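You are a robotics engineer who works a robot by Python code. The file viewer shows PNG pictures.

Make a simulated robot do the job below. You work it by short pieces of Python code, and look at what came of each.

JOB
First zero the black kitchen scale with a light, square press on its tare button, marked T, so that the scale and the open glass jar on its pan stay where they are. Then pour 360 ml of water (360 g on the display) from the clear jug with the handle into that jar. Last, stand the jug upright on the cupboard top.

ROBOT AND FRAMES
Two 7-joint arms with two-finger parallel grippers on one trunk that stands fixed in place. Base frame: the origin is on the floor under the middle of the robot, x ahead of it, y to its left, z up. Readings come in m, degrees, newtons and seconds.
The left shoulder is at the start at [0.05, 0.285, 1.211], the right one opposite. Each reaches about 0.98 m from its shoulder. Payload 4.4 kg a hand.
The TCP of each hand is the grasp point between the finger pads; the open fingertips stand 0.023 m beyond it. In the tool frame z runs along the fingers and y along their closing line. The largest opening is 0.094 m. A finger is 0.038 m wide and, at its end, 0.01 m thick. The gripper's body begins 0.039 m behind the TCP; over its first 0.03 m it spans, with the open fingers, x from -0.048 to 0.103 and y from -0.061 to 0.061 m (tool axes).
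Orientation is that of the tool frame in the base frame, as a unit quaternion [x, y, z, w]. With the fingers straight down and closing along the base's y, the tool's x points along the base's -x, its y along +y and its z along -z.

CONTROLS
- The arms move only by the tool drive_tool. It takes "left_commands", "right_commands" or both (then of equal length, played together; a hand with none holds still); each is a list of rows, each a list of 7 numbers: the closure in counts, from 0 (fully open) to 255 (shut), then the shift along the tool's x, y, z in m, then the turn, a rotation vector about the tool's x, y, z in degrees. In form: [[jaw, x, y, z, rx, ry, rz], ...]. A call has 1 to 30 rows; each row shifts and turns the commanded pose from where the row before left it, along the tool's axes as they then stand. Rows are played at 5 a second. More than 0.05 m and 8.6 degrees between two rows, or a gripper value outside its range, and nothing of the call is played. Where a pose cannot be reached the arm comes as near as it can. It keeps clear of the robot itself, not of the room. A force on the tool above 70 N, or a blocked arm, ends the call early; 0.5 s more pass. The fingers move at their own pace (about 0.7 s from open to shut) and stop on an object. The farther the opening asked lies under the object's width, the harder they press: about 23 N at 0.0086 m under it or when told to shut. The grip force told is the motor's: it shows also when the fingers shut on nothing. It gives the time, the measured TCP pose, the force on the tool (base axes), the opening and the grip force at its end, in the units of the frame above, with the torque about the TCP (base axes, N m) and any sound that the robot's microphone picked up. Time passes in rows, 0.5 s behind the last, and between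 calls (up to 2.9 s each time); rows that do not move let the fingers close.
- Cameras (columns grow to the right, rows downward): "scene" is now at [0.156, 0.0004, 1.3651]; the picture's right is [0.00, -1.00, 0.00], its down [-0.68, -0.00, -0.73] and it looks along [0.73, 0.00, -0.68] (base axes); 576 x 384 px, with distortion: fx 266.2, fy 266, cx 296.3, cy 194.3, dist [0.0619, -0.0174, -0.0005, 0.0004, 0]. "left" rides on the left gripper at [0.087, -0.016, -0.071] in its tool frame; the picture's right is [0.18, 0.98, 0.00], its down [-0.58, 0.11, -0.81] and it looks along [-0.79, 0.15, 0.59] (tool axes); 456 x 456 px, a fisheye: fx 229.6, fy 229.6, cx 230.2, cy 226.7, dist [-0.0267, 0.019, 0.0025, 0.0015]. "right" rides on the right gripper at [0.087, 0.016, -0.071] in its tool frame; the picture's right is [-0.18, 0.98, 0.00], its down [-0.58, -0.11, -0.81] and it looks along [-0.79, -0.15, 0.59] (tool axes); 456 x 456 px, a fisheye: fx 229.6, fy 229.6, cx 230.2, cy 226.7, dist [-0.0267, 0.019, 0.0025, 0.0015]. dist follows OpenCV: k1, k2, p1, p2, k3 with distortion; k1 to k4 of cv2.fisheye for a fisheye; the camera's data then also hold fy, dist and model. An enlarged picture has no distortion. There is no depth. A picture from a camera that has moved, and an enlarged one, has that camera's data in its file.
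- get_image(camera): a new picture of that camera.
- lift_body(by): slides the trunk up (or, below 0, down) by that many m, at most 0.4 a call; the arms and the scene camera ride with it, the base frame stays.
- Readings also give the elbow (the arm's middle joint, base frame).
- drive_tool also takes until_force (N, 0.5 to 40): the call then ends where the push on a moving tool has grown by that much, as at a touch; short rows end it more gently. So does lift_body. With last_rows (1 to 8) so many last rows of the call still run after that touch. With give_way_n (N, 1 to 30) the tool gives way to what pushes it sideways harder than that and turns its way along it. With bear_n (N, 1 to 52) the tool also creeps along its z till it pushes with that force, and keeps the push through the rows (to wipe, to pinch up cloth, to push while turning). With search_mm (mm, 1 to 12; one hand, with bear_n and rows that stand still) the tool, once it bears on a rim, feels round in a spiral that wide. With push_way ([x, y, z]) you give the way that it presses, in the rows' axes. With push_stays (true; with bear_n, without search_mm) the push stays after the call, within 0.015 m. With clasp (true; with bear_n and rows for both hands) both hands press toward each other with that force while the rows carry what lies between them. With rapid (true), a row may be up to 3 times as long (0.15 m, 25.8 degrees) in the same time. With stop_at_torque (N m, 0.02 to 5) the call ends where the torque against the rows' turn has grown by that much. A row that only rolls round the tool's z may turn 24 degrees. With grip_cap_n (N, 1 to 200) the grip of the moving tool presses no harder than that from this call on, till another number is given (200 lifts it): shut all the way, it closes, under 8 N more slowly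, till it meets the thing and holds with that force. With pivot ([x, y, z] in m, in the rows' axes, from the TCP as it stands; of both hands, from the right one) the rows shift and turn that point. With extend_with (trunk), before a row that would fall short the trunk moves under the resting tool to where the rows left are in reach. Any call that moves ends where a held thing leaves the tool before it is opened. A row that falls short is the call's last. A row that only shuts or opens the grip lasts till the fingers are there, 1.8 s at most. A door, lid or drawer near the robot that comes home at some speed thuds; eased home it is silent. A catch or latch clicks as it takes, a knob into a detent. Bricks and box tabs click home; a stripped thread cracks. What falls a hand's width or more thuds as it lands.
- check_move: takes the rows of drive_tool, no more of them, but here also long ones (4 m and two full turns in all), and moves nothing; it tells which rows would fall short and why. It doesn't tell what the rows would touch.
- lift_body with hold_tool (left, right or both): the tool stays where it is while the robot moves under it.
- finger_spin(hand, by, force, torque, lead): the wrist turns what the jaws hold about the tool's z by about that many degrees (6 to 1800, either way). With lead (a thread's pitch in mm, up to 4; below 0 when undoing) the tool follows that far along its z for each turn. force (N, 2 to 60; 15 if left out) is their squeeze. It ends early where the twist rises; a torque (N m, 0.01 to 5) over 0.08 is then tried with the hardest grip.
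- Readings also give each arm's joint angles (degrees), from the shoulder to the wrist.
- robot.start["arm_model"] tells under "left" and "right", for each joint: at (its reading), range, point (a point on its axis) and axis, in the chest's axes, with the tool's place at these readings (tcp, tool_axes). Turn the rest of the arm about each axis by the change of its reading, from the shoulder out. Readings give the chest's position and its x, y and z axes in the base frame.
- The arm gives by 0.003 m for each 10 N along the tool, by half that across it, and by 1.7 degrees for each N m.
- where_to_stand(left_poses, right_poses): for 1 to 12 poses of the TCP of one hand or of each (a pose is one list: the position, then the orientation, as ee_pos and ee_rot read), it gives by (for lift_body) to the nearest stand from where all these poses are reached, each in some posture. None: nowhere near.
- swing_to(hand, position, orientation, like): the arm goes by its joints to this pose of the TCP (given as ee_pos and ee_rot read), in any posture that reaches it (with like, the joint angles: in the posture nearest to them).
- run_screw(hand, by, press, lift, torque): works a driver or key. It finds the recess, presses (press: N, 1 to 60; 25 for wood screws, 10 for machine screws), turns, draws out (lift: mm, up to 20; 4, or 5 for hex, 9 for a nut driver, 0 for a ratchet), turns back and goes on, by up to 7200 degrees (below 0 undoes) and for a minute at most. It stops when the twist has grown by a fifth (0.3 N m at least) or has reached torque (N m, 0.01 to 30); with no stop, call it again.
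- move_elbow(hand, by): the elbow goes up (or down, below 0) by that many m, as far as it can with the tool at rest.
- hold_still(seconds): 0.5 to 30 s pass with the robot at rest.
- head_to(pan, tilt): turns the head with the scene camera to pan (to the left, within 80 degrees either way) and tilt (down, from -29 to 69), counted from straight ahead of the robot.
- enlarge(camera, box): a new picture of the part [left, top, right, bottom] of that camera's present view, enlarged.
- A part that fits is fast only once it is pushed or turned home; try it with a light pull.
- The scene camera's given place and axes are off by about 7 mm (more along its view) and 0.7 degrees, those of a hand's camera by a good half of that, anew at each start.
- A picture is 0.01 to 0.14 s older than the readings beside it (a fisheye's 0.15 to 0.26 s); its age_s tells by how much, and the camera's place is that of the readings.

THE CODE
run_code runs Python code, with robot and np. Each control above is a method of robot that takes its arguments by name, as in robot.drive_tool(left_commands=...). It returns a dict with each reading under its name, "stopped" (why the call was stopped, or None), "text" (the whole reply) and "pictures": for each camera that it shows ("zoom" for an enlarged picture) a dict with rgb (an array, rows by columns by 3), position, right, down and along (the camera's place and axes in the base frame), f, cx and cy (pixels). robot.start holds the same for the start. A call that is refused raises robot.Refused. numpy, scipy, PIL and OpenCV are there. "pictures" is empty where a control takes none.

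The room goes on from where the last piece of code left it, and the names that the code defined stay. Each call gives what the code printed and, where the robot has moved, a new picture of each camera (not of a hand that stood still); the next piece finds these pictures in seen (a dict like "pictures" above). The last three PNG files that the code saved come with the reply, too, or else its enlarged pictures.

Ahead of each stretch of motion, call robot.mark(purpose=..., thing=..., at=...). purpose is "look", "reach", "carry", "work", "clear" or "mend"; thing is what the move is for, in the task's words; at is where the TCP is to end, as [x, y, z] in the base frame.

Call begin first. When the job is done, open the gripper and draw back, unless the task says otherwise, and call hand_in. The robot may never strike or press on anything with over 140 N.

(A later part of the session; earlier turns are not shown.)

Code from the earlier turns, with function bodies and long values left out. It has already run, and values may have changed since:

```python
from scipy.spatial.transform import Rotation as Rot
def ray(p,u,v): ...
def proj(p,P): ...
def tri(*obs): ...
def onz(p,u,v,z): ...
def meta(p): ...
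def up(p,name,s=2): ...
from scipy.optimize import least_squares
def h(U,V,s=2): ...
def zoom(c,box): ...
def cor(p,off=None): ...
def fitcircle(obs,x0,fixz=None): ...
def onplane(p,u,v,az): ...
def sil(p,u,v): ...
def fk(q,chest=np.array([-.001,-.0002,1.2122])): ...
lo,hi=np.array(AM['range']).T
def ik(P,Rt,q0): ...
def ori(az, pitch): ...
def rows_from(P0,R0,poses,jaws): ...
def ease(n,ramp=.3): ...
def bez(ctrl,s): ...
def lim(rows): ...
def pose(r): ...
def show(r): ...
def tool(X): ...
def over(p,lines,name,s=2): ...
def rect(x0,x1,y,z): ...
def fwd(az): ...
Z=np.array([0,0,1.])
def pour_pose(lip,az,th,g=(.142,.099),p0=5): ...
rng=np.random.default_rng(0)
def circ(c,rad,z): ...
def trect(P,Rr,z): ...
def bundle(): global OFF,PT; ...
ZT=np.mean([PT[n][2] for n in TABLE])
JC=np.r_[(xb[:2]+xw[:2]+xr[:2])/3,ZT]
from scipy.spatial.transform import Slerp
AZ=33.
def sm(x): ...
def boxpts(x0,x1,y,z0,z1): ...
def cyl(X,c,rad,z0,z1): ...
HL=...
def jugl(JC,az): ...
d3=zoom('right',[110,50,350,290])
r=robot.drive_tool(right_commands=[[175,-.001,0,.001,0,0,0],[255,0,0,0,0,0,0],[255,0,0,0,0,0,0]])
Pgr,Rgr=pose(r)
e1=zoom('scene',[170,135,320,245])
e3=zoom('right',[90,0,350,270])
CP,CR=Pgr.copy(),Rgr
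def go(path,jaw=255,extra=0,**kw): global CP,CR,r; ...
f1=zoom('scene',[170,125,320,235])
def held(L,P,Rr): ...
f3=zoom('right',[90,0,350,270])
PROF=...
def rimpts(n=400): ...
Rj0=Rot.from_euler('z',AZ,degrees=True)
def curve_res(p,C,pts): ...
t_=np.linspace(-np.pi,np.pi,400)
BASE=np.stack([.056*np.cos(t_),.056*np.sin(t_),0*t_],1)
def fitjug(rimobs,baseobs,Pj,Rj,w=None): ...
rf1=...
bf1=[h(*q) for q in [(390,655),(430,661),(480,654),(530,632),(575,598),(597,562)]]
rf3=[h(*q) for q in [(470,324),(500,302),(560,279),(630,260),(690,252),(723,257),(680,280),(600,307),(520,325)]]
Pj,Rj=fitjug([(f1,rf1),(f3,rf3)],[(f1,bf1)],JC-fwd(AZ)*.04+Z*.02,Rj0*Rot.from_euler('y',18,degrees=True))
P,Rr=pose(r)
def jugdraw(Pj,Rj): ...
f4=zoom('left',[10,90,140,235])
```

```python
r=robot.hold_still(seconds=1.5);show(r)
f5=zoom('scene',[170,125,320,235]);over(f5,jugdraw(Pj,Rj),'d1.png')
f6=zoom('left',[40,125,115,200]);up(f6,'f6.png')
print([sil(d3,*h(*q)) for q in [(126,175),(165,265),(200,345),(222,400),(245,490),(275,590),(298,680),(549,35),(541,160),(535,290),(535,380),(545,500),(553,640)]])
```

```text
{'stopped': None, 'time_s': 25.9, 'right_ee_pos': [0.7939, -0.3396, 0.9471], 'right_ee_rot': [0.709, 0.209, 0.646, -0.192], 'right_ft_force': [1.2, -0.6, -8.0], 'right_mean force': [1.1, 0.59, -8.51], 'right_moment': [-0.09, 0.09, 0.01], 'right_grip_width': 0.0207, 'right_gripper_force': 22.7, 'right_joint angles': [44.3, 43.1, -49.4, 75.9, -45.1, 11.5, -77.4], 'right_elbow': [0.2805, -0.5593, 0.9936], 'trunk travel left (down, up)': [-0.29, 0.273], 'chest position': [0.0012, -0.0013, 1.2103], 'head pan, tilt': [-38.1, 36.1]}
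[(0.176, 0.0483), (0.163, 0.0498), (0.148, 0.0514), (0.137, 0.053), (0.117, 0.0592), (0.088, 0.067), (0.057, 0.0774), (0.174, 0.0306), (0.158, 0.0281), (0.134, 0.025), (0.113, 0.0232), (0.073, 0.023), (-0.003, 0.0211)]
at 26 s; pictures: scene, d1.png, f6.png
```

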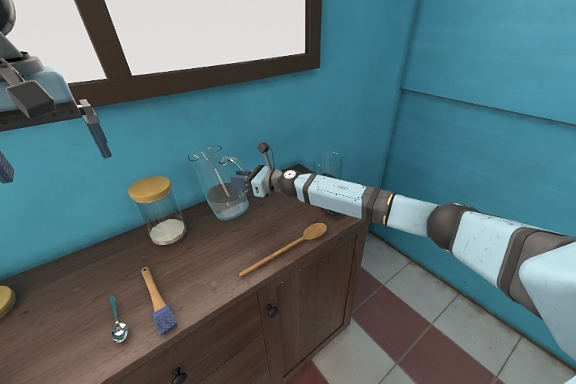

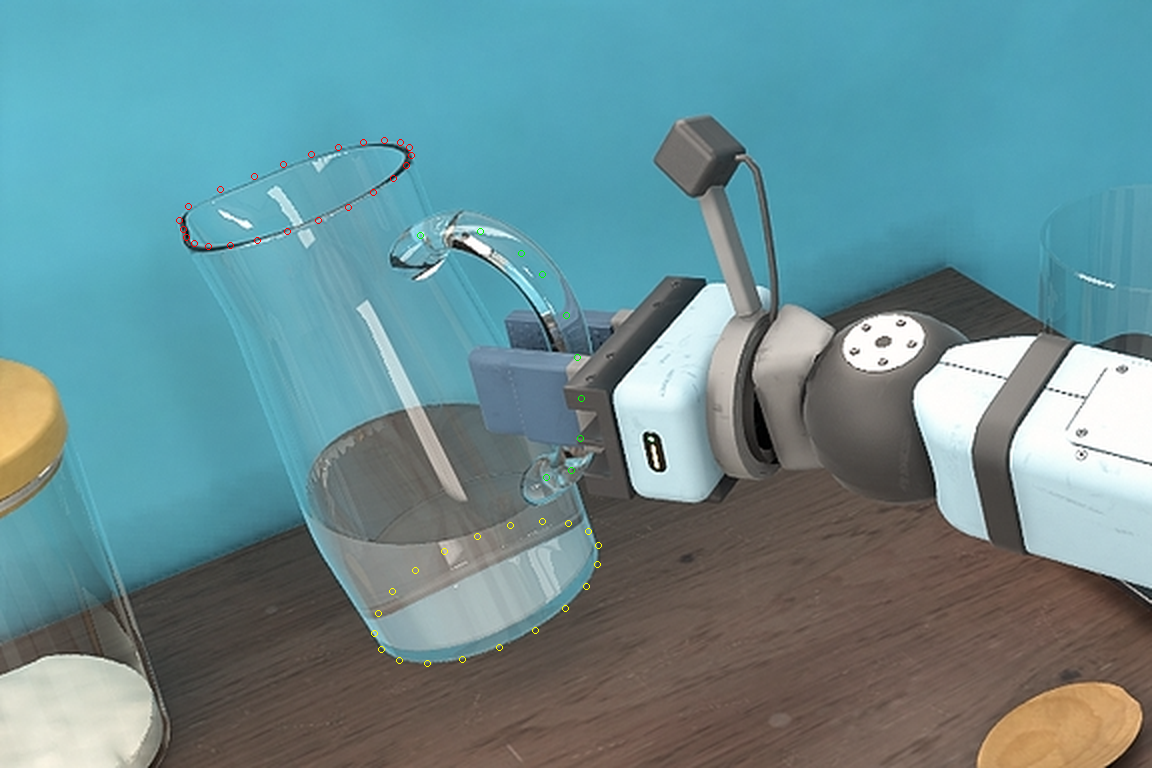

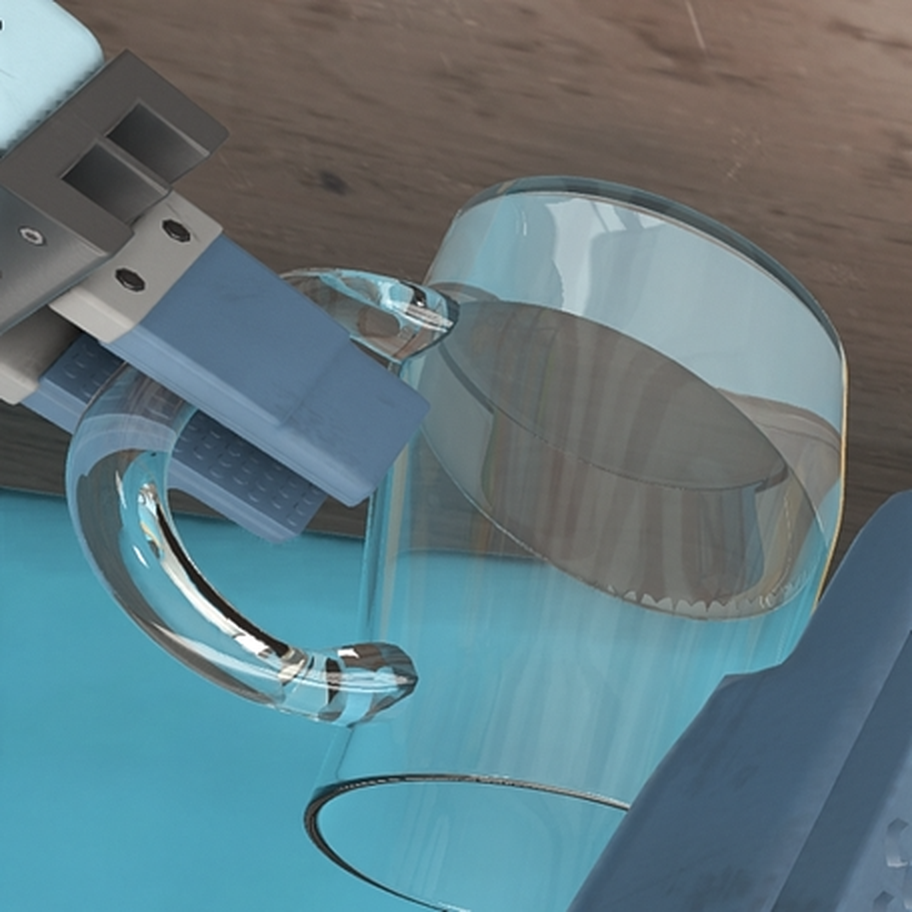

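```python
P,Rr=pose(r)
edge=Rj.apply([.056,0,0])+Pj;piv=Rj.apply([-.100,0,.112])+Pj;ax=np.cross(Z,fwd(AZ))
dl=[Rot.from_rotvec(-ax*np.radians(14.7)*s).apply(piv-edge)+edge-piv for s in ease(9,.5)]
k=(CP[2]-.9105)/-dl[-1][2];print(dl[-1],k)
path=[(CP+d*[1,1,k],CR) for d in dl]
robot.mark(purpose='mend',thing='clear jug with the handle',at=path[-1][0].tolist())
go(path,extra=3);show(r)
f1=zoom('scene',[170,125,320,235]);JC2=np.r_[(edge-fwd(AZ)*.056)[:2],ZT];over(f1,jugdraw(JC2,Rj0),'d1.png')
f6=zoom('left',[35,115,125,205]);over(f6,jugdraw(JC2,Rj0),'f6.png')
```

```text
[-0.0281 -0.0183 -0.0359] 1.0498523058168021
{'stopped': None, 'time_s': 28.3, 'right_ee_pos': [0.7629, -0.3607, 0.9139], 'right_ee_rot': [0.703, 0.208, 0.652, -0.194], 'right_ft_force': [-4.3, -1.9, -0.3], 'right_mean force': [-4.08, -1.82, 0.95], 'right_moment': [0.17, -0.36, 0.0], 'right_grip_width': 0.0207, 'right_gripper_force': 23.6, 'right_joint angles': [34.7, 42.3, -39.6, 77.4, -43.9, 14.9, -84.7], 'right_elbow': [0.2435, -0.5583, 0.9572], "right joints allow a turn about the tool's z of": [340.0, -100.0], 'trunk travel left (down, up)': [-0.29, 0.273], 'chest position': [-0.0003, -0.0004, 1.2107], 'head pan, tilt': [-38.1, 36.1]}
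at 28 s; pictures: scene, right, d1.png, f6.png
```

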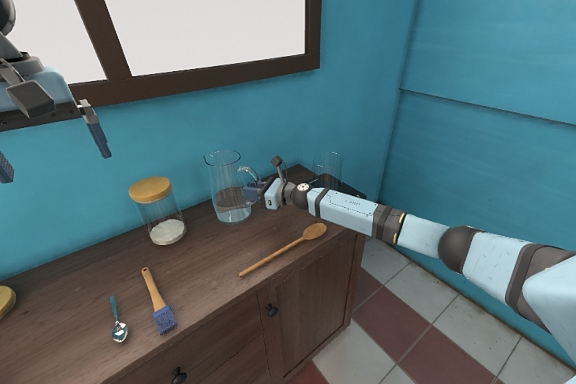

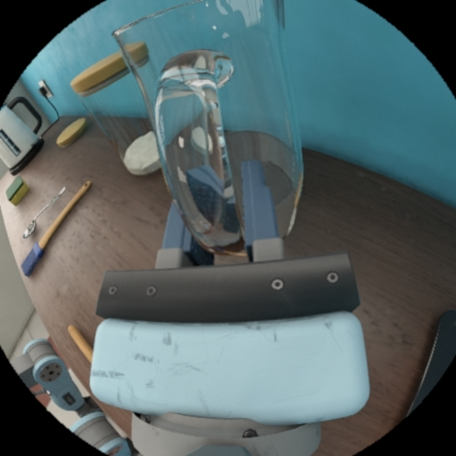

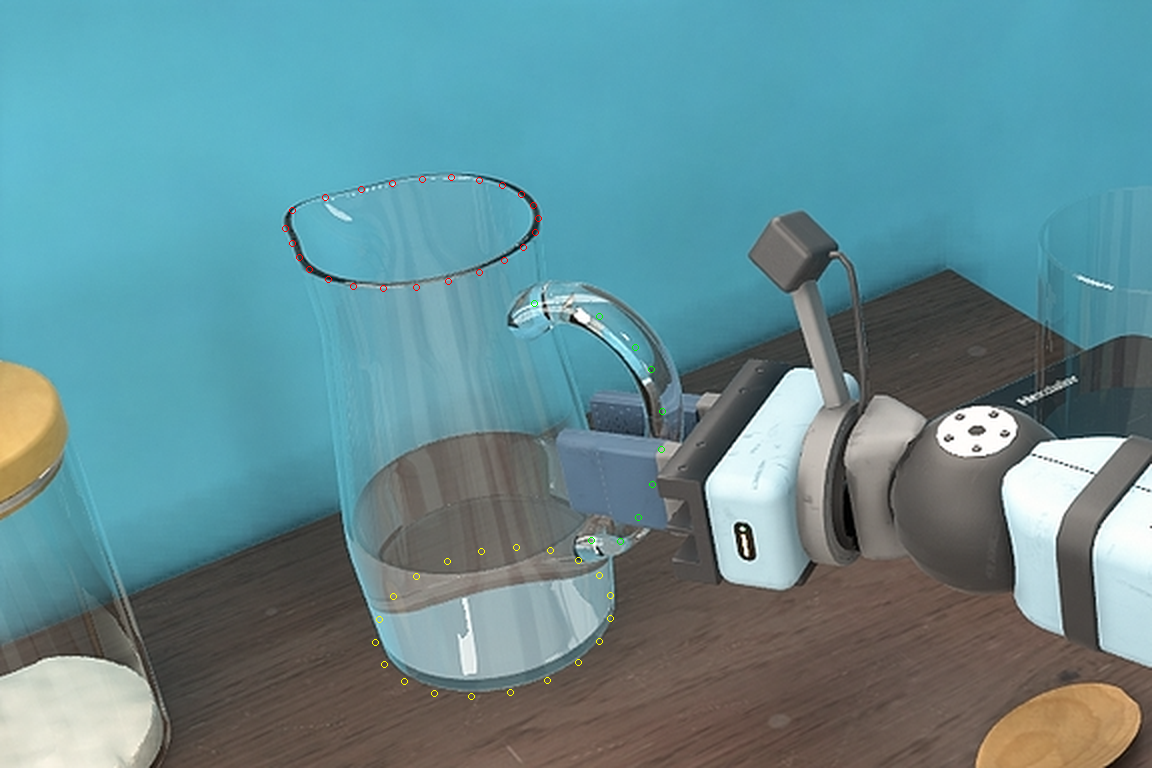

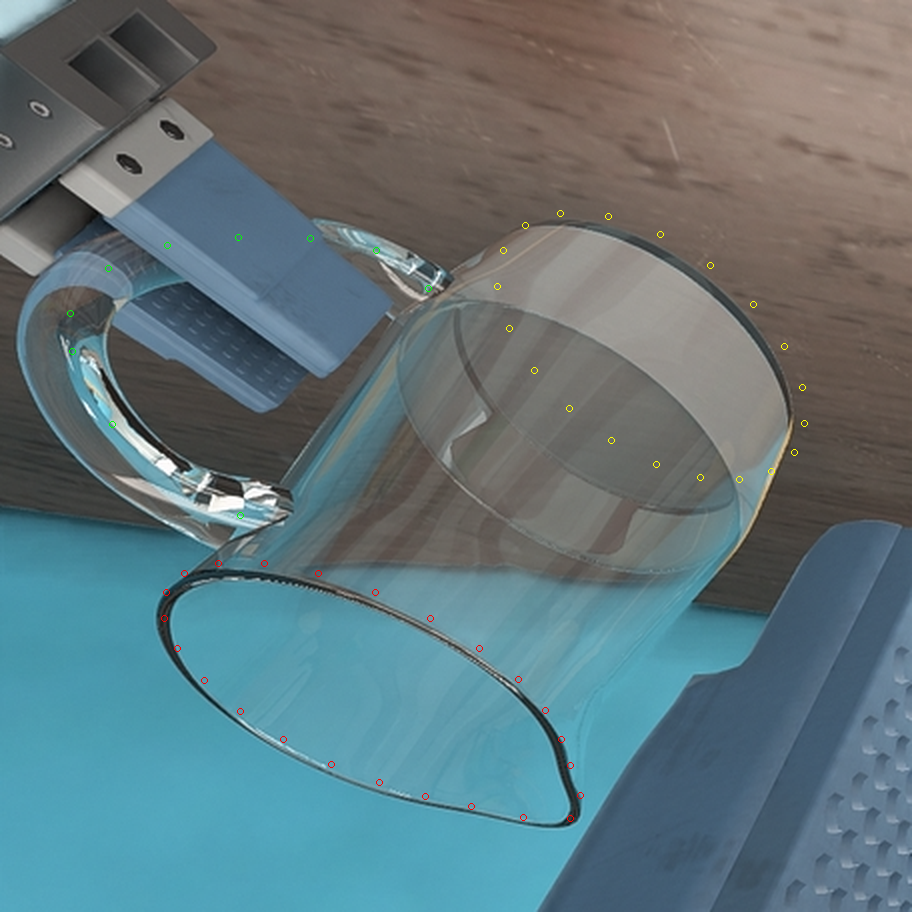

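```python
rf1=[h(*q) for q in [(286,220),(300,260),(340,281),(400,285),(470,273),(520,247),(536,215),(505,183),(440,175),(360,188),(310,201)]]
bf1=[h(*q) for q in [(400,675),(440,689),(480,692),(530,684),(575,662),(608,632)]]
rf6=[h(*q) for q in [(163,610),(185,580),(240,574),(330,586),(430,629),(520,692),(560,750),(576,808),(555,826),(470,812),(350,776),(250,720),(185,660)]]
bf6=[h(*q) for q in [(570,221),(620,230),(680,257),(740,305),(775,355),(791,405)]]
Pj,Rj=fitjug([(f1,rf1),(f6,rf6)],[(f1,bf1),(f6,bf6)],JC2,Rj0);print(Pj,Rj.as_euler('ZYX',degrees=True))
def side(az,roll):
    t=np.radians(roll);x=np.cos(t)*Z+np.sin(t)*fwd(az);z=fwd(az-90);return Rot.from_matrix(np.stack([x,np.cross(z,x),z],1))
JC2=np.r_[Pj[:2],ZT];AZ=33.3
Hc=JC2-fwd(AZ)*.0965+Z*.105
P,Rr=pose(r);CP,CR=P,Rr
Rs=side(AZ,-19)
n=20
back=np.r_[ease(8,.5),np.ones(n-8)];turn=np.r_[np.zeros(4),ease(n-4,.25)]
off0=Rr.inv().apply(P-Z*.003-Hc);off1=np.array([0,0,-.058]);print(off0)
sl=Slerp([0,1],Rot.concatenate([Rr,Rs]))
path=[(P-Z*.0015,Rr),(P-Z*.003,Rr),(P-Z*.003,Rr)]
for b,t in zip(back,turn):
    rr=sl(min(t,1));path.append((Hc+rr.apply(off0+(off1-off0)*b),rr))
jaws=[255,200,150]+[150]*(n-4)+[165]*4
rows=rows_from(P,Rr,path,jaws);print(lim(rows),robot.check_move(right_commands=rows)['text'])
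def handpts(w): return np.concatenate([boxpts(-.019,.019,.005,-.039,.023)+[0,s*(w/2+.005),0] for s in(1,-1)]+[boxpts(-.024,.024,.048,-.06,-.039),boxpts(-.04,.03,.048,-.11,-.055),boxpts(.07,.105,.017,-.09,-.055)+[0,.016,0]])
HLd=np.concatenate([np.linspace(a,b,6) for a,b in zip(HL,HL[1:])])
def jugclear(X,Pj,Rj):
    Y=Rj.inv().apply(X-Pj);body=(np.hypot(Y[:,0],Y[:,1])-np.interp(Y[:,2],*PROF.T)).min()
    d=np.min([np.hypot(Y[:,0]+a,Y[:,2]-b) for a,b in HLd],0);hd=(np.hypot(d,np.maximum(abs(Y[:,1])-.004,0))-.007).min();return round(body,4),round(hd,4)
q=np.array(r['right_joint angles']);Rj0=Rot.from_euler('z',AZ,degrees=True)
for (p,rr),j in zip(path,jaws):
    q,e=ik(p,rr,q);print(p,jugclear(rr.apply(handpts(max(.021,.094*(1-j/255))))+p,JC2,Rj0),q.round(),round(e,1),fk(q)[2][3].round(2))
def pour2(lip,az,th,tj=np.array([-.0965,.008,.105]),lipj=np.array([.062,0,.2093]),r0=-19):
    Rjj=Rot.from_euler('ZY',[az,th],degrees=True);return np.array(lip)+Rjj.apply(tj-lipj),side(az,th+r0)
seq=path[2::3]+[path[-1],(Hc-Rs.apply([0,0,.008]),Rs),(Hc+Z*.15,side(AZ,0))]+[pour2([.715,-.645,z],45,th) for z,th in((1.13,30),(1.04,55),(.99,70),(.97,80),(.965,92))]
print(robot.check_move(right_commands=rows_from(P,Rr,seq,255))['text'])
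for p,rr in seq[-7:]:
    q,e=ik(p,rr,q);print(p,q.round(),round(e,1),fk(q)[2][3].round(2))
```

```text
[-1.2 -2.6 -0.9 -0.  -0.3  0.1  1.9  0.5  0.1  0.   0.4 -1.  -1.5  1.2
  0.3  1.5  1.3  1.   1.6 -0.4 -0.7  0.8  2.1  1.9 -2.6 -1.  -0.7 -0.8
 -0.1 -0.6  0.9  0.9  0.4  0.5  1.7  2.9 -0.7 -0.3]
[ 0.8343 -0.3184  0.8006] [32.342   0.4527 -0.2955]
[ 0.0053 -0.0039  0.0132]
(23, np.float64(0.0137), np.float64(7.01)) every row is in reach
[ 0.7629 -0.3607  0.9124] (np.float64(0.0043), np.float64(-0.0042)) [ 35.  42. -39.  77. -44.  15. -85.] 0.0 [ 0.24 -0.56  0.96]
[ 0.7629 -0.3607  0.9109] (np.float64(0.0041), np.float64(-0.004)) [ 34.  42. -39.  77. -44.  15. -85.] 0.0 [ 0.24 -0.56  0.96]
[ 0.7629 -0.3607  0.9109] (np.float64(0.0057), np.float64(0.0045)) [ 34.  42. -39.  77. -44.  15. -85.] 0.0 [ 0.24 -0.56  0.96]
[ 0.7607 -0.3623  0.9109] (np.float64(0.0084), np.float64(0.0046)) [ 34.  42. -39.  77. -44.  15. -85.] 0.0 [ 0.24 -0.56  0.96]
[ 0.7545 -0.3669  0.9109] (np.float64(0.016), np.float64(0.0051)) [ 33.  43. -38.  78. -44.  15. -85.] 0.0 [ 0.23 -0.56  0.96]
[ 0.7451 -0.3737  0.9109] (np.float64(0.0274), np.float64(0.0057)) [ 32.  44. -37.  80. -43.  15. -86.] 0.0 [ 0.23 -0.57  0.96]
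[ 0.7341 -0.3818  0.9109] (np.float64(0.041), np.float64(0.0065)) [ 30.  45. -36.  81. -43.  15. -86.] 0.0 [ 0.21 -0.58  0.96]
[ 0.7226 -0.3892  0.9108] (np.float64(0.0544), np.float64(0.0083)) [ 27.  46. -34.  84. -42.  14. -86.] 0.0 [ 0.2  -0.58  0.96]
[ 0.7115 -0.3931  0.9101] (np.float64(0.0644), np.float64(0.0161)) [ 25.  47. -33.  87. -42.   9. -86.] 0.0 [ 0.19 -0.58  0.95]
[ 0.7025 -0.3922  0.909 ] (np.float64(0.0699), np.float64(0.0227)) [ 22.  47. -32.  90. -42.   1. -86.] 0.0 [ 0.17 -0.58  0.94]
[ 0.6979 -0.387   0.9078] (np.float64(0.0695), np.float64(0.0252)) [ 20.  45. -31.  93. -42.  -8. -87.] 0.0 [ 0.17 -0.58  0.93]
[ 0.6964 -0.3803  0.9068] (np.float64(0.0655), np.float64(0.0256)) [ 19.  43. -31.  94. -42. -16. -88.] 0.0 [ 0.17 -0.56  0.92]
[ 0.6957 -0.3734  0.906 ] (np.float64(0.0611), np.float64(0.0259)) [ 18.  39. -30.  95. -44. -24. -89.] 0.0 [ 0.17 -0.54  0.9 ]
[ 0.6959 -0.3665  0.9053] (np.float64(0.0564), np.float64(0.0263)) [ 18.  35. -28.  96. -46. -31. -90.] 0.0 [ 0.17 -0.52  0.89]
[ 0.6969 -0.3596  0.9048] (np.float64(0.0514), np.float64(0.0267)) [ 18.  31. -28.  95. -49. -38. -90.] 0.0 [ 0.18 -0.49  0.87]
[ 0.6987 -0.3529  0.9046] (np.float64(0.0462), np.float64(0.0271)) [ 18.  27. -27.  94. -53. -45. -90.] 0.0 [ 0.18 -0.47  0.86]
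[ 0.7013 -0.3465  0.9045] (np.float64(0.0409), np.float64(0.0274)) [ 19.  23. -26.  93. -56. -51. -89.] 0.0 [ 0.19 -0.44  0.85]
[ 0.7047 -0.3404  0.9046] (np.float64(0.0353), np.float64(0.0278)) [ 20.  19. -25.  90. -60. -57. -88.] 0.0 [ 0.2  -0.41  0.84]
[ 0.7087 -0.3347  0.9049] (np.float64(0.0296), np.float64(0.0281)) [ 22.  15. -25.  87. -64. -63. -87.] 0.0 [ 0.22 -0.38  0.84]
[ 0.7133 -0.3297  0.9054] (np.float64(0.0259), np.float64(0.0272)) [ 24.  11. -24.  84. -67. -69. -85.] 0.0 [ 0.23 -0.36  0.84]
[ 0.7176 -0.3259  0.906 ] (np.float64(0.0214), np.float64(0.0274)) [ 26.   9. -24.  81. -70. -74. -84.] 0.0 [ 0.25 -0.34  0.85]
[ 0.7207 -0.3236  0.9065] (np.float64(0.0184), np.float64(0.0276)) [ 27.   7. -23.  78. -71. -77. -82.] 0.0 [ 0.26 -0.33  0.85]
[ 0.7218 -0.3229  0.9066] (np.float64(0.0173), np.float64(0.0277)) [ 28.   6. -23.  77. -72. -78. -82.] 0.0 [ 0.26 -0.32  0.85]
every row is in reach
[ 0.7493 -0.3647  0.9066] [ 31.   9. -21.  72. -70. -74. -80.] 0.0 [ 0.28 -0.34  0.86]
[ 0.7537 -0.3714  1.0566] [  38.   11.  -21.   84.  -61.  -79. -116.] 0.0 [ 0.32 -0.36  0.9 ]
[ 0.5754 -0.7733  1.1189] [   5.   53.   16.   99.  -12.  -47. -134.] 0.0 [ 0.09 -0.63  0.97]
[ 0.5846 -0.764   1.11  ] [   3.   62.    8.   98.  -14.  -50. -145.] 0.0 [ 0.08 -0.66  1.02]
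[ 0.6017 -0.747   1.1033] [   8.   65.   -0.   98.  -16.  -53. -155.] 0.0 [ 0.09 -0.66  1.04]
[ 0.6173 -0.7314  1.108 ] [  14.   65.   -7.   97.  -16.  -55. -164.] 0.0 [ 0.11 -0.67  1.04]
[ 0.6395 -0.7091  1.127 ] [  26.   69.  -22.   97.  -13.  -60. -172.] 0.0 [ 0.14 -0.67  1.08]
at 28 s; pictures: scene
```

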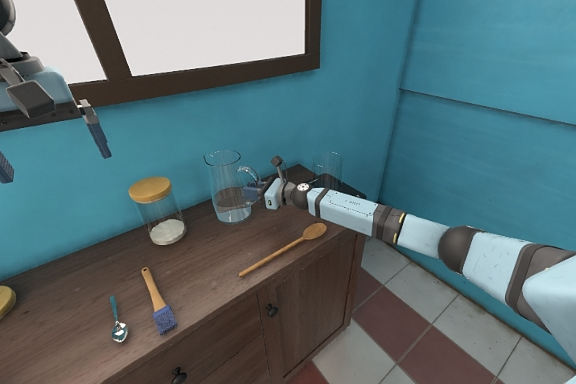

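```python
g=.0015
gx,gy,gz=np.meshgrid(np.arange(-.06,.066,g),np.arange(-.06+g/2,.06,g),np.arange(.006+g/2,.2093,g),indexing='ij')
ang=np.arctan2(gy,gx);rin=np.interp(gz,*PROF.T)-.0037+.014*np.exp(-(ang/np.radians(22))**2)*np.clip((gz-.175)/.0343,0,1)**2
m=np.hypot(gx,gy)<rin;VX=np.stack([gx[m],gy[m],gz[m]],1)
V0=(VX[:,2]<.0683).sum()*g**3*1e6;print('V0',V0)
def Vret(th,head=0):
    t=np.radians(th);up_=np.array([-np.sin(t),0,np.cos(t)]);return ((VX@up_)<np.array([.060,0,.2093])@up_+head).sum()*g**3*1e6
for th in range(56,92,3): print(th,[round(V0-Vret(th,hd)) for hd in(0,.003,.006)])
for az in(45,60,75,90):
  for th in(85,):
    p,rr=pour2([.72,-.645,.965],az,th);S=[]
    for i in range(30):
        q0=rng.uniform(lo,hi)*.6;q0[5]=-40;q0[4]=-30;q0[6]=-130
        q,e=ik(p,rr,q0)
        if e<1 and q[5]<0: S.append(np.r_[fk(q)[2][3],q])
    S.sort(key=lambda a:a[4]);print(az,th,p)
    for a in S[::3]: print('  ',a[:3].round(2),a[3:].round().astype(int))
```

```text
V0 605.10375
56 [-403, -447, -491]
59 [-306, -354, -401]
62 [-192, -243, -296]
65 [-68, -120, -174]
68 [53, 4, -49]
71 [170, 123, 74]
74 [280, 236, 191]
77 [377, 341, 299]
80 [464, 432, 397]
83 [535, 510, 481]
86 [585, 570, 549]
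89 [605, 604, 595]
45 85 [ 0.6311 -0.7226  1.1138]
   [ 0.13 -0.66  1.03] [  18   62   -8   96  -16  -56 -172]
   [ 0.13 -0.66  1.03] [  18   62   -8   96  -16  -56 -172]
   [ 0.13 -0.66  1.03] [  18   62   -8   96  -16  -56 -172]
   [ 0.13 -0.66  1.03] [  18   62   -8   96  -16  -56 -172]
   [ 0.13 -0.66  1.03] [  18   62   -8   96  -16  -56 -172]
   [ 0.13 -0.67  1.05] [  19   66  -13   96  -15  -57 -168]
   [ 0.12 -0.69  1.12] [  31   75  -33   96  -13  -59 -156]
   [ 0.13 -0.69  1.15] [  46   79  -53   96  -11  -60 -150]
   [ 0.13 -0.7   1.17] [  54   80  -62   96  -11  -61 -148]
   [ 0.13 -0.7   1.18] [  69   81  -79   96  -10  -61 -145]
60 85 [ 0.6542 -0.7429  1.1138]
   [ 0.12 -0.67  1.06] [  17   67   -9   90   -9  -35 -172]
   [ 0.12 -0.67  1.06] [  17   67   -9   90   -9  -35 -172]
   [ 0.12 -0.67  1.06] [  17   67   -9   90   -9  -35 -172]
   [ 0.12 -0.68  1.08] [  19   70  -14   90  -11  -36 -166]
   [ 0.11 -0.69  1.11] [  23   74  -22   90  -12  -36 -159]
   [ 0.11 -0.69  1.12] [  26   76  -26   90  -13  -37 -156]
   [ 0.12 -0.69  1.13] [  31   78  -34   90  -14  -37 -152]
   [ 0.12 -0.69  1.15] [  36   79  -41   90  -14  -38 -149]
   [ 0.12 -0.7   1.15] [  40   80  -46   90  -15  -38 -148]
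   [ 0.12 -0.7   1.17] [  48   81  -56   90  -15  -39 -145]
75 85 [ 0.6818 -0.7566  1.1138]
   [ 0.13 -0.68  1.09] [  26   71  -20   81   -2  -13 -172]
   [ 0.13 -0.68  1.1 ] [  27   73  -24   81   -6  -14 -166]
   [ 0.13 -0.69  1.12] [  30   74  -29   81  -12  -14 -158]
   [ 0.13 -0.69  1.12] [  31   75  -30   81  -13  -14 -156]
   [ 0.13 -0.69  1.13] [  37   77  -38   81  -20  -15 -146]
   [ 0.13 -0.69  1.14] [  40   78  -43   81  -23  -15 -142]
   [ 0.13 -0.69  1.15] [  42   78  -46   81  -24  -15 -139]
   [ 0.13 -0.69  1.16] [  47   79  -52   81  -27  -16 -135]
   [ 0.13 -0.7   1.19] [  74   81  -85   81  -36  -19 -120]
90 85 [ 0.712  -0.7627  1.1138]
   [ 0.4  -0.48  1.35] [114  25 139  69 -37 -70 -17]
at 28 s; pictures: none, as the robot has not moved
```

```python
robot.mark(purpose='mend',thing='clear jug with the handle',at=(Hc-Rs.apply([0,0,.008])).tolist())
go(path,jaw=jaws);show(r);P,Rr=pose(r);print(Rs.inv().apply(P-path[-1][0]),np.degrees((Rs.inv()*Rr).as_rotvec()))
f1=zoom('scene',[170,135,320,245]);over(f1,jugdraw(JC2,Rj0),'d1.png')
f6=zoom('left',[30,100,135,205]);over(f6,jugdraw(JC2,Rj0),'f6.png')
f7=robot.get_image(camera='right')['pictures']['right'];f7['cam']='right'
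def fing(P,Rr,w,z): return [(Rr.apply([[-.019,s*w/2,z],[.019,s*w/2,z],[.019,s*(w/2+.01),z],[-.019,s*(w/2+.01),z],[-.019,s*w/2,z]])+P,'cyan') for s in(1,-1)]
over(f7,jugdraw(JC2,Rj0)+fing(P,Rr,r['right_grip_width'],.058)+fing(P,Rr,r['right_grip_width'],.023),'f7.png')
```

```text
{'stopped': None, 'time_s': 33.5, 'right_ee_pos': [0.7248, -0.3205, 0.9025], 'right_ee_rot': [0.56, -0.433, 0.667, 0.232], 'right_ft_force': [1.1, 0.3, -0.3], 'right_moment': [0.03, -0.02, 0.01], 'right_grip_width': 0.0331, 'right_gripper_force': 0.0, 'right_joint angles': [28.1, 6.3, -23.3, 76.5, -71.5, -78.3, -82.0], 'right_elbow': [0.2611, -0.3223, 0.8539], "right joints allow a turn about the tool's z of": [250.0, -150.0], 'trunk travel left (down, up)': [-0.29, 0.273], 'chest position': [0.0002, 0.0002, 1.2099], 'head pan, tilt': [-38.1, 36.1]}
[-0.0051 -0.0022 -0.0004] [-0.2244 -0.0676 -0.4671]
at 34 s; pictures: scene, right, d1.png, f6.png, f7.png
```

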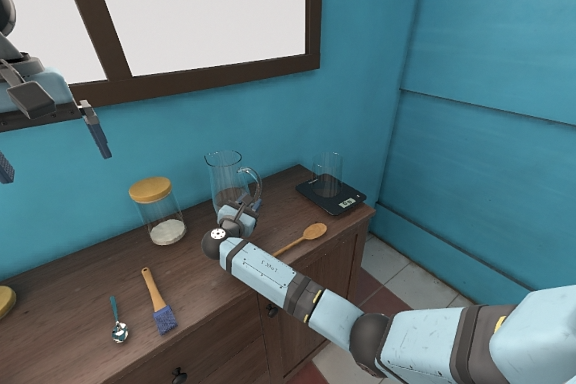

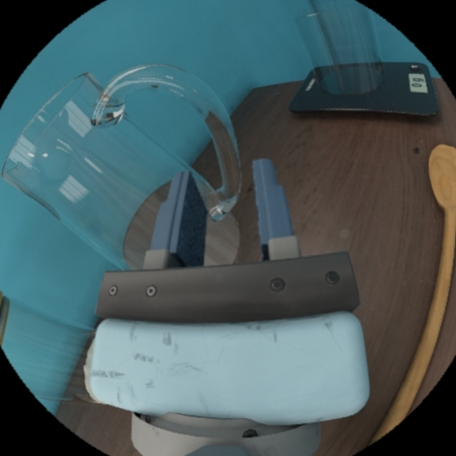

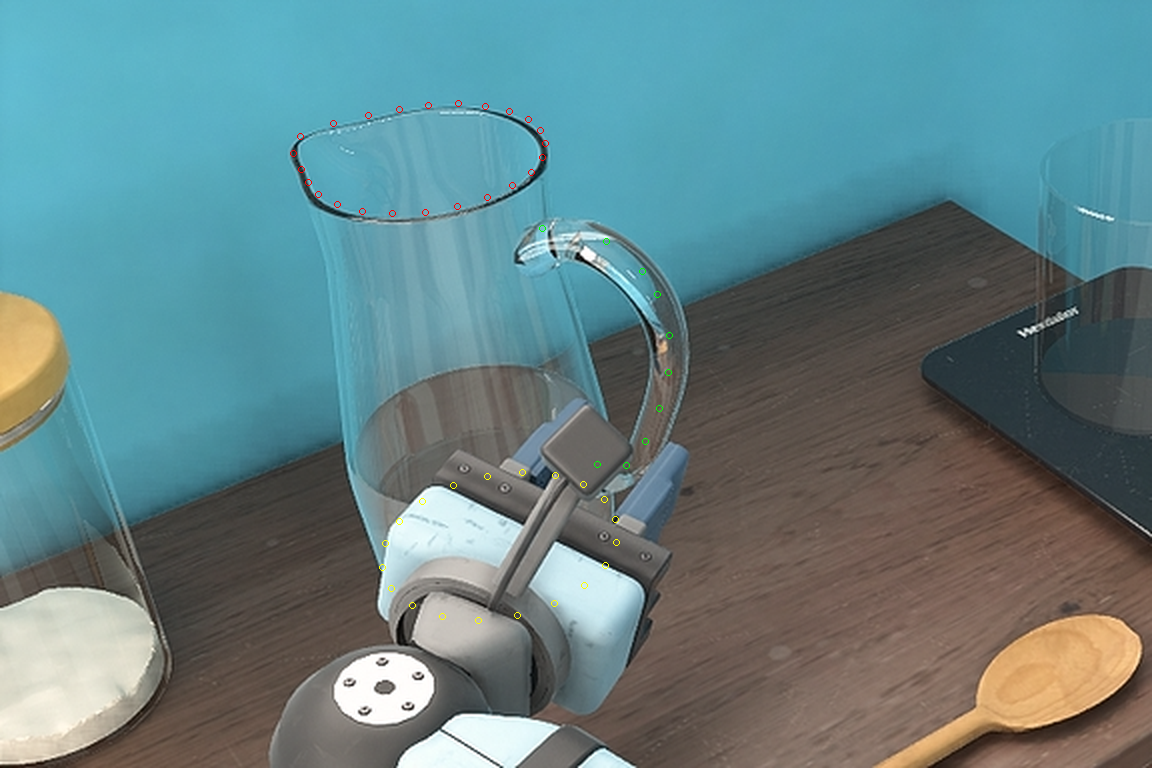

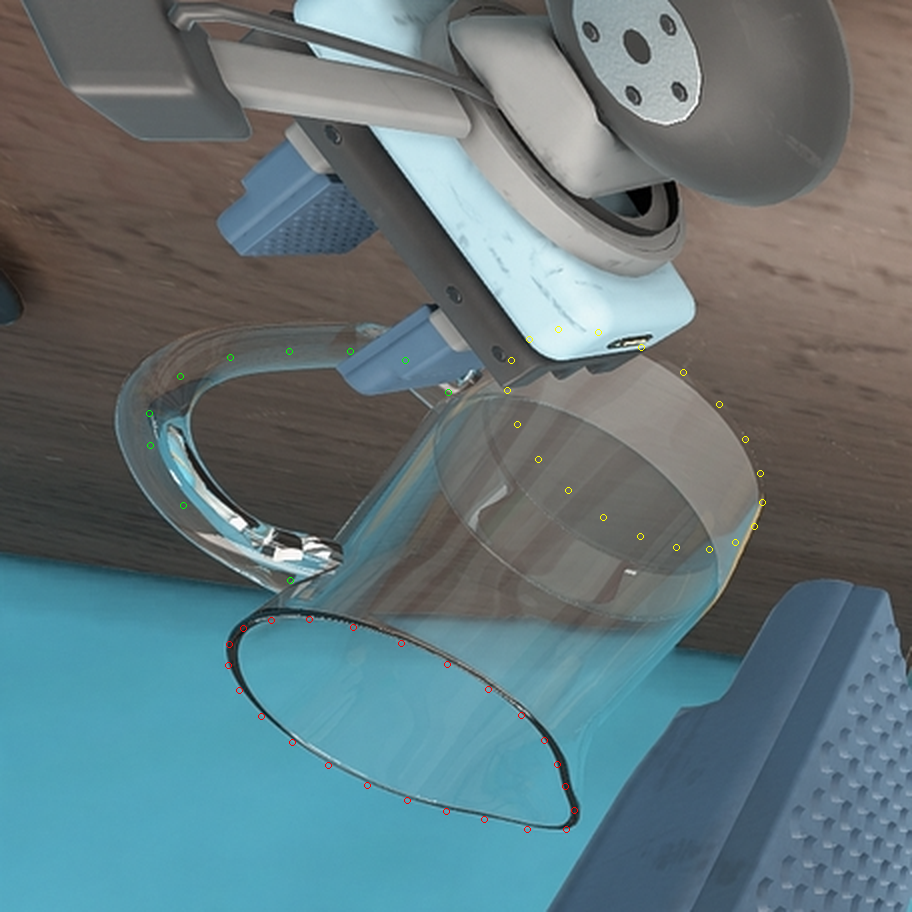

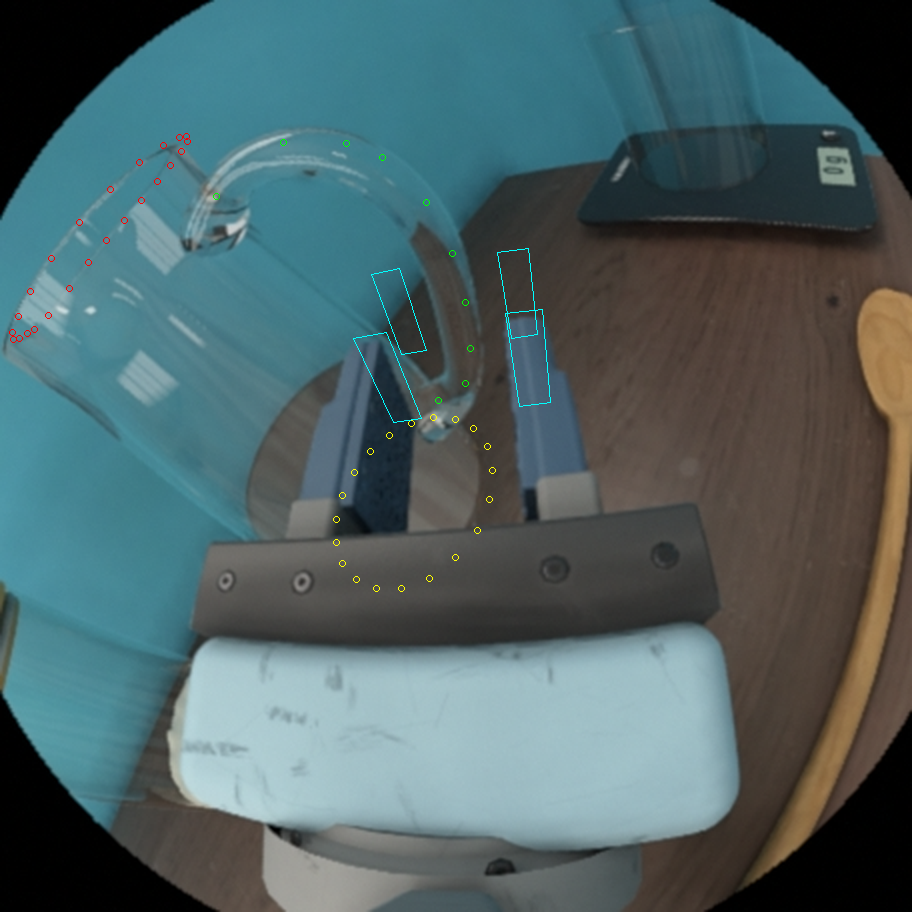

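```python
rf1=[h(*q) for q in [(293,155),(305,190),(345,216),(400,221),(470,210),(525,185),(545,150),(515,116),(450,107),(370,122),(315,135)]]
rf6=[h(*q) for q in [(231,650),(250,620),(300,612),(370,624),(450,662),(530,718),(562,765),(577,812),(558,828),(480,817),(380,789),(295,740),(245,690)]]
def resxy(x):
    C=Rot.from_euler('z',x[2],degrees=True).apply(rimpts())+np.r_[x[:2],ZT];return np.array(curve_res(f1,C,rf1)+curve_res(f6,C,rf6))
s_=least_squares(resxy,np.r_[JC2[:2],AZ],x_scale=[.01,.01,1],diff_step=1e-4);print(s_.x,s_.fun.round(1),JC2)
JC2=np.r_[s_.x[:2],ZT]
Hc=JC2-fwd(AZ)*.0965+Z*.105;Pg2=Hc-Rs.apply([0,0,.006])
CP,CR=P,Rr
path=[(bez([P,Pg2-Rs.apply([0,0,.04]),Pg2-Rs.apply([0,0,.02]),Pg2],s),Slerp([0,1],Rot.concatenate([Rr,Rs]))(min(s,1))) for s in ease(7,.5)]
go(path,jaw=165);show(r);P,Rr=pose(r);print(Rs.inv().apply(P-Pg2),np.degrees((Rs.inv()*Rr).as_rotvec()))
f1=zoom('scene',[170,135,320,245]);over(f1,jugdraw(JC2,Rj0),'d1.png')
f6=zoom('left',[30,100,135,205]);over(f6,jugdraw(JC2,Rj0),'f6.png')
f7=zoom('right',[120,90,320,290]);over(f7,jugdraw(JC2,Rj0)[-10:],'f7.png')
```

```text
[ 0.8312 -0.316  32.1451] [ 0.7 -1.  -1.6 -1.1 -1.  -1.5 -0.4 -1.  -0.5  1.4  1.6  1.4  0.2 -0.2
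 -0.6  1.6  0.8  0.2 -0.1  0.1 -1.4 -1.8 -0.8  0.3] [ 0.8343 -0.3184  0.8016]
{'stopped': None, 'time_s': 35.2, 'right_ee_pos': [0.7458, -0.3655, 0.9062], 'right_ee_rot': [0.56, -0.432, 0.667, 0.232], 'right_ft_force': [0.7, 0.5, 0.4], 'right_moment': [-0.03, 0.02, 0.01], 'right_grip_width': 0.0331, 'right_gripper_force': 0.1, 'right_joint angles': [30.3, 9.0, -21.2, 73.4, -69.2, -74.6, -81.1], 'right_elbow': [0.2774, -0.3432, 0.8627], "right joints allow a turn about the tool's z of": [250.0, -150.0], 'trunk travel left (down, up)': [-0.29, 0.273], 'chest position': [0.0002, 0.0001, 1.2099], 'head pan, tilt': [-38.1, 36.1]}
[0.0003 0.0021 0.0005] [-0.1478 -0.0414 -0.5313]
at 35 s; pictures: scene, right, d1.png, f6.png, f7.png
```

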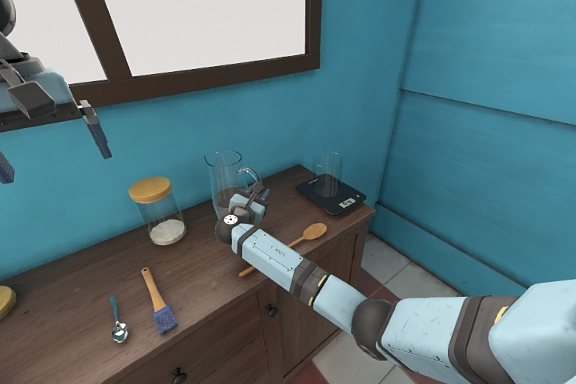

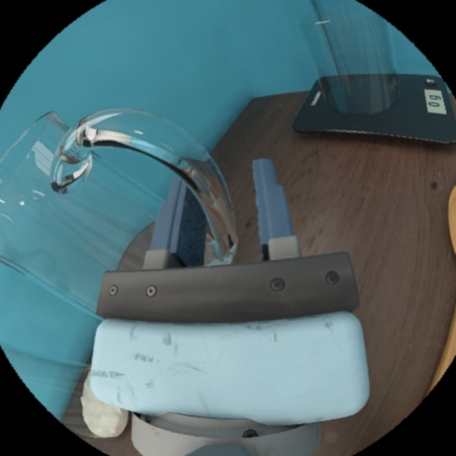

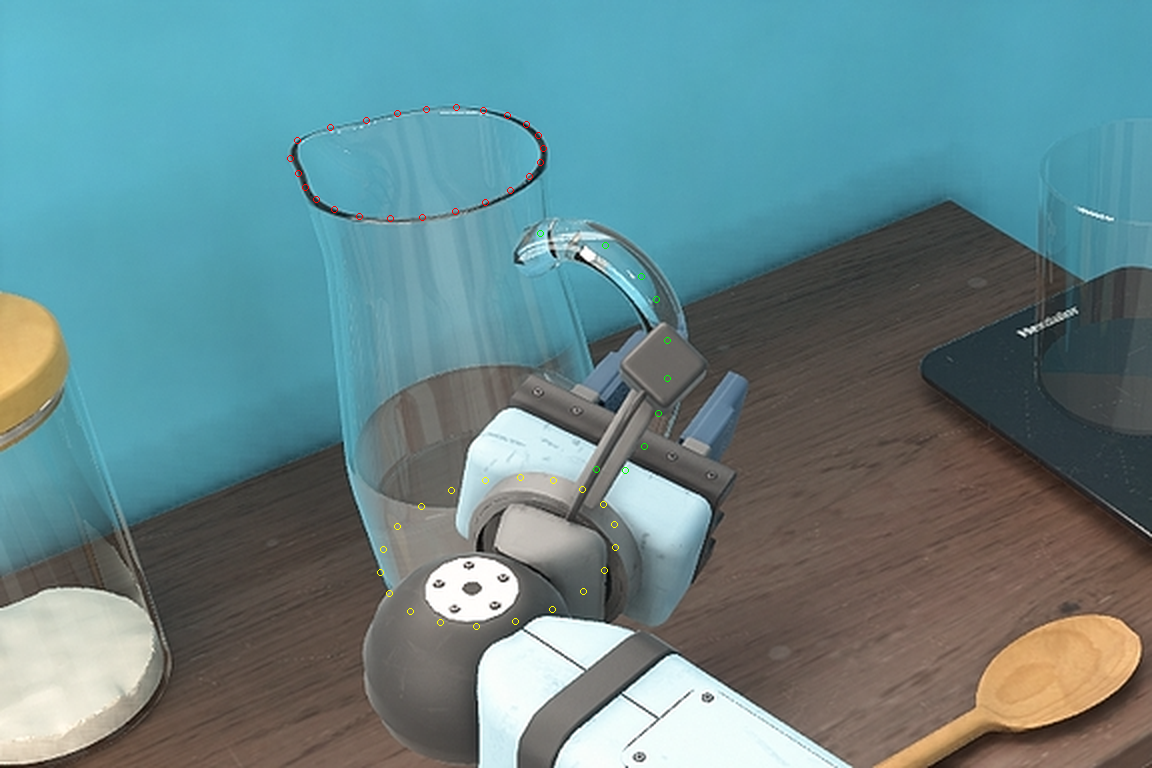

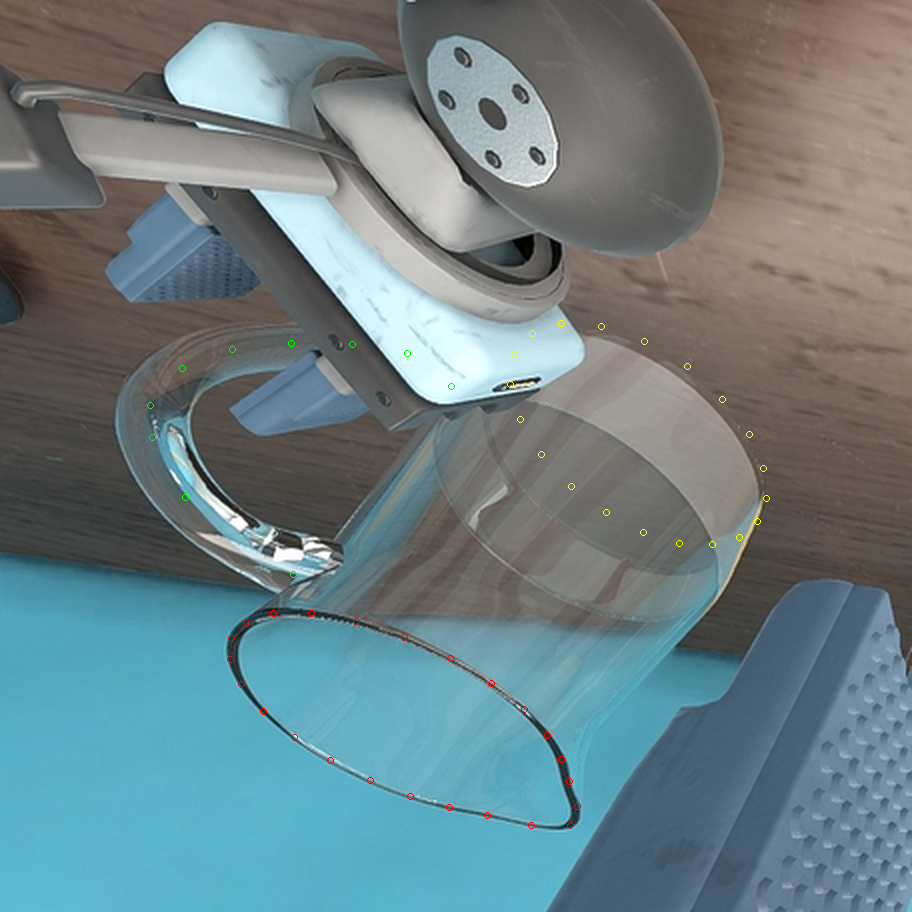

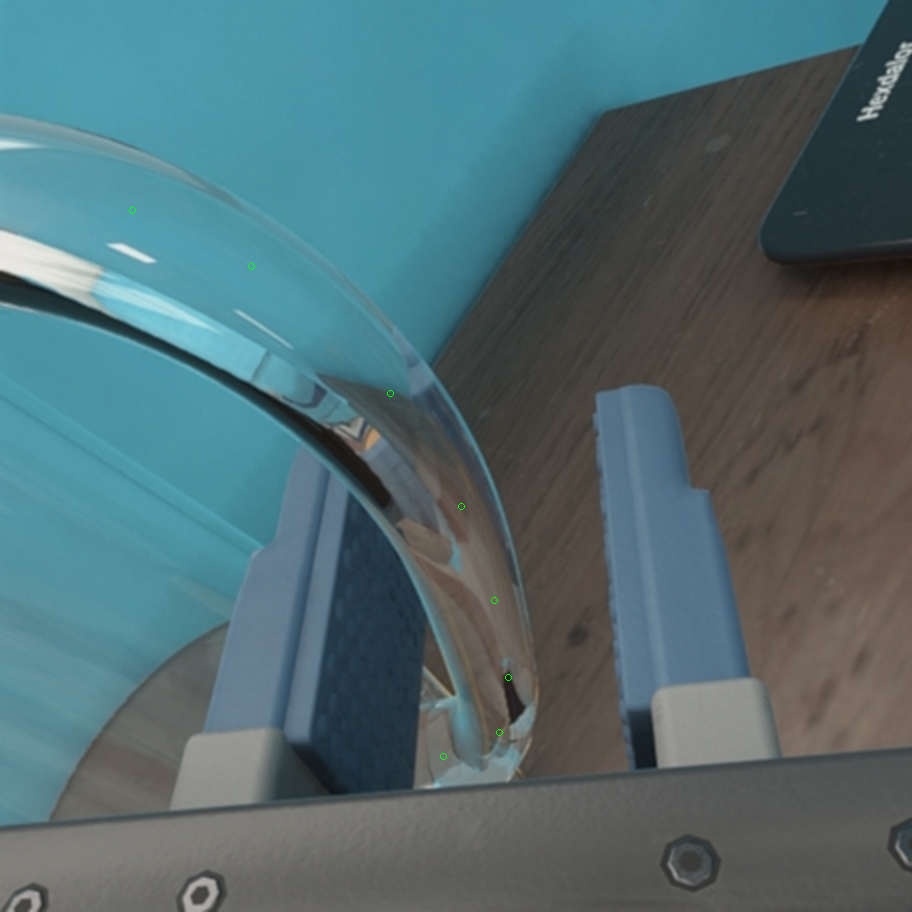

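```python
r=robot.drive_tool(right_commands=[[190,0,-.002,.001,0,0,0],[255,0,0,0,0,0,0],[255,0,0,0,0,0,0]]);show(r)
Pgr,Rgr=pose(r);CP,CR=Pgr.copy(),Rgr
e7=zoom('right',[20,70,320,330]);up(e7,'e7.png')
if .008<r['right_grip_width']<.022 and not r['stopped']:
    robot.mark(purpose='carry',thing='clear jug with the handle',at=[.6,-.75,1.1])
    go([(Pgr+Z*.04*s,Rgr) for s in ease(8,.5)],extra=3);show(r)
f1=zoom('scene',[170,125,320,235]);up(f1,'d1.png')
f7=zoom('right',[20,70,320,330]);up(f7,'f7.png')
```

```text
{'stopped': None, 'time_s': 36.1, 'right_ee_pos': [0.7471, -0.3634, 0.9082], 'right_ee_rot': [0.558, -0.434, 0.67, 0.227], 'right_ft_force': [1.1, 1.7, 2.0], 'right_mean force': [2.14, 0.97, 1.25], 'right_moment': [0.19, -0.24, 0.03], 'right_grip_width': 0.0151, 'right_gripper_force': 22.9, 'right_joint angles': [30.6, 8.8, -21.2, 73.1, -69.2, -74.4, -80.4], 'right_elbow': [0.2778, -0.3451, 0.8625], "right joints allow a turn about the tool's z of": [250.0, -150.0], 'trunk travel left (down, up)': [-0.29, 0.273], 'chest position': [0.0002, 0.0003, 1.21], 'head pan, tilt': [-38.1, 36.1]}
{'stopped': None, 'time_s': 39.2, 'right_ee_pos': [0.7483, -0.3643, 0.9473], 'right_ee_rot': [0.561, -0.432, 0.668, 0.23], 'right_ft_force': [0.4, -0.4, -13.4], 'right_mean force': [-0.02, 0.2, -14.27], 'right_moment': [-0.55, 1.01, 0.0], 'right_grip_width': 0.0213, 'right_gripper_force': 22.8, 'right_joint angles': [31.5, 9.0, -20.3, 77.7, -67.5, -75.4, -86.6], 'right_elbow': [0.2852, -0.3438, 0.8667], "right joints allow a turn about the tool's z of": [260.0, -90.0], 'trunk travel left (down, up)': [-0.29, 0.273], 'chest position': [0.0011, -0.0001, 1.2114], 'head pan, tilt': [-38.1, 36.1]}
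at 39 s; pictures: scene, right, e7.png, d1.png, f7.png
```

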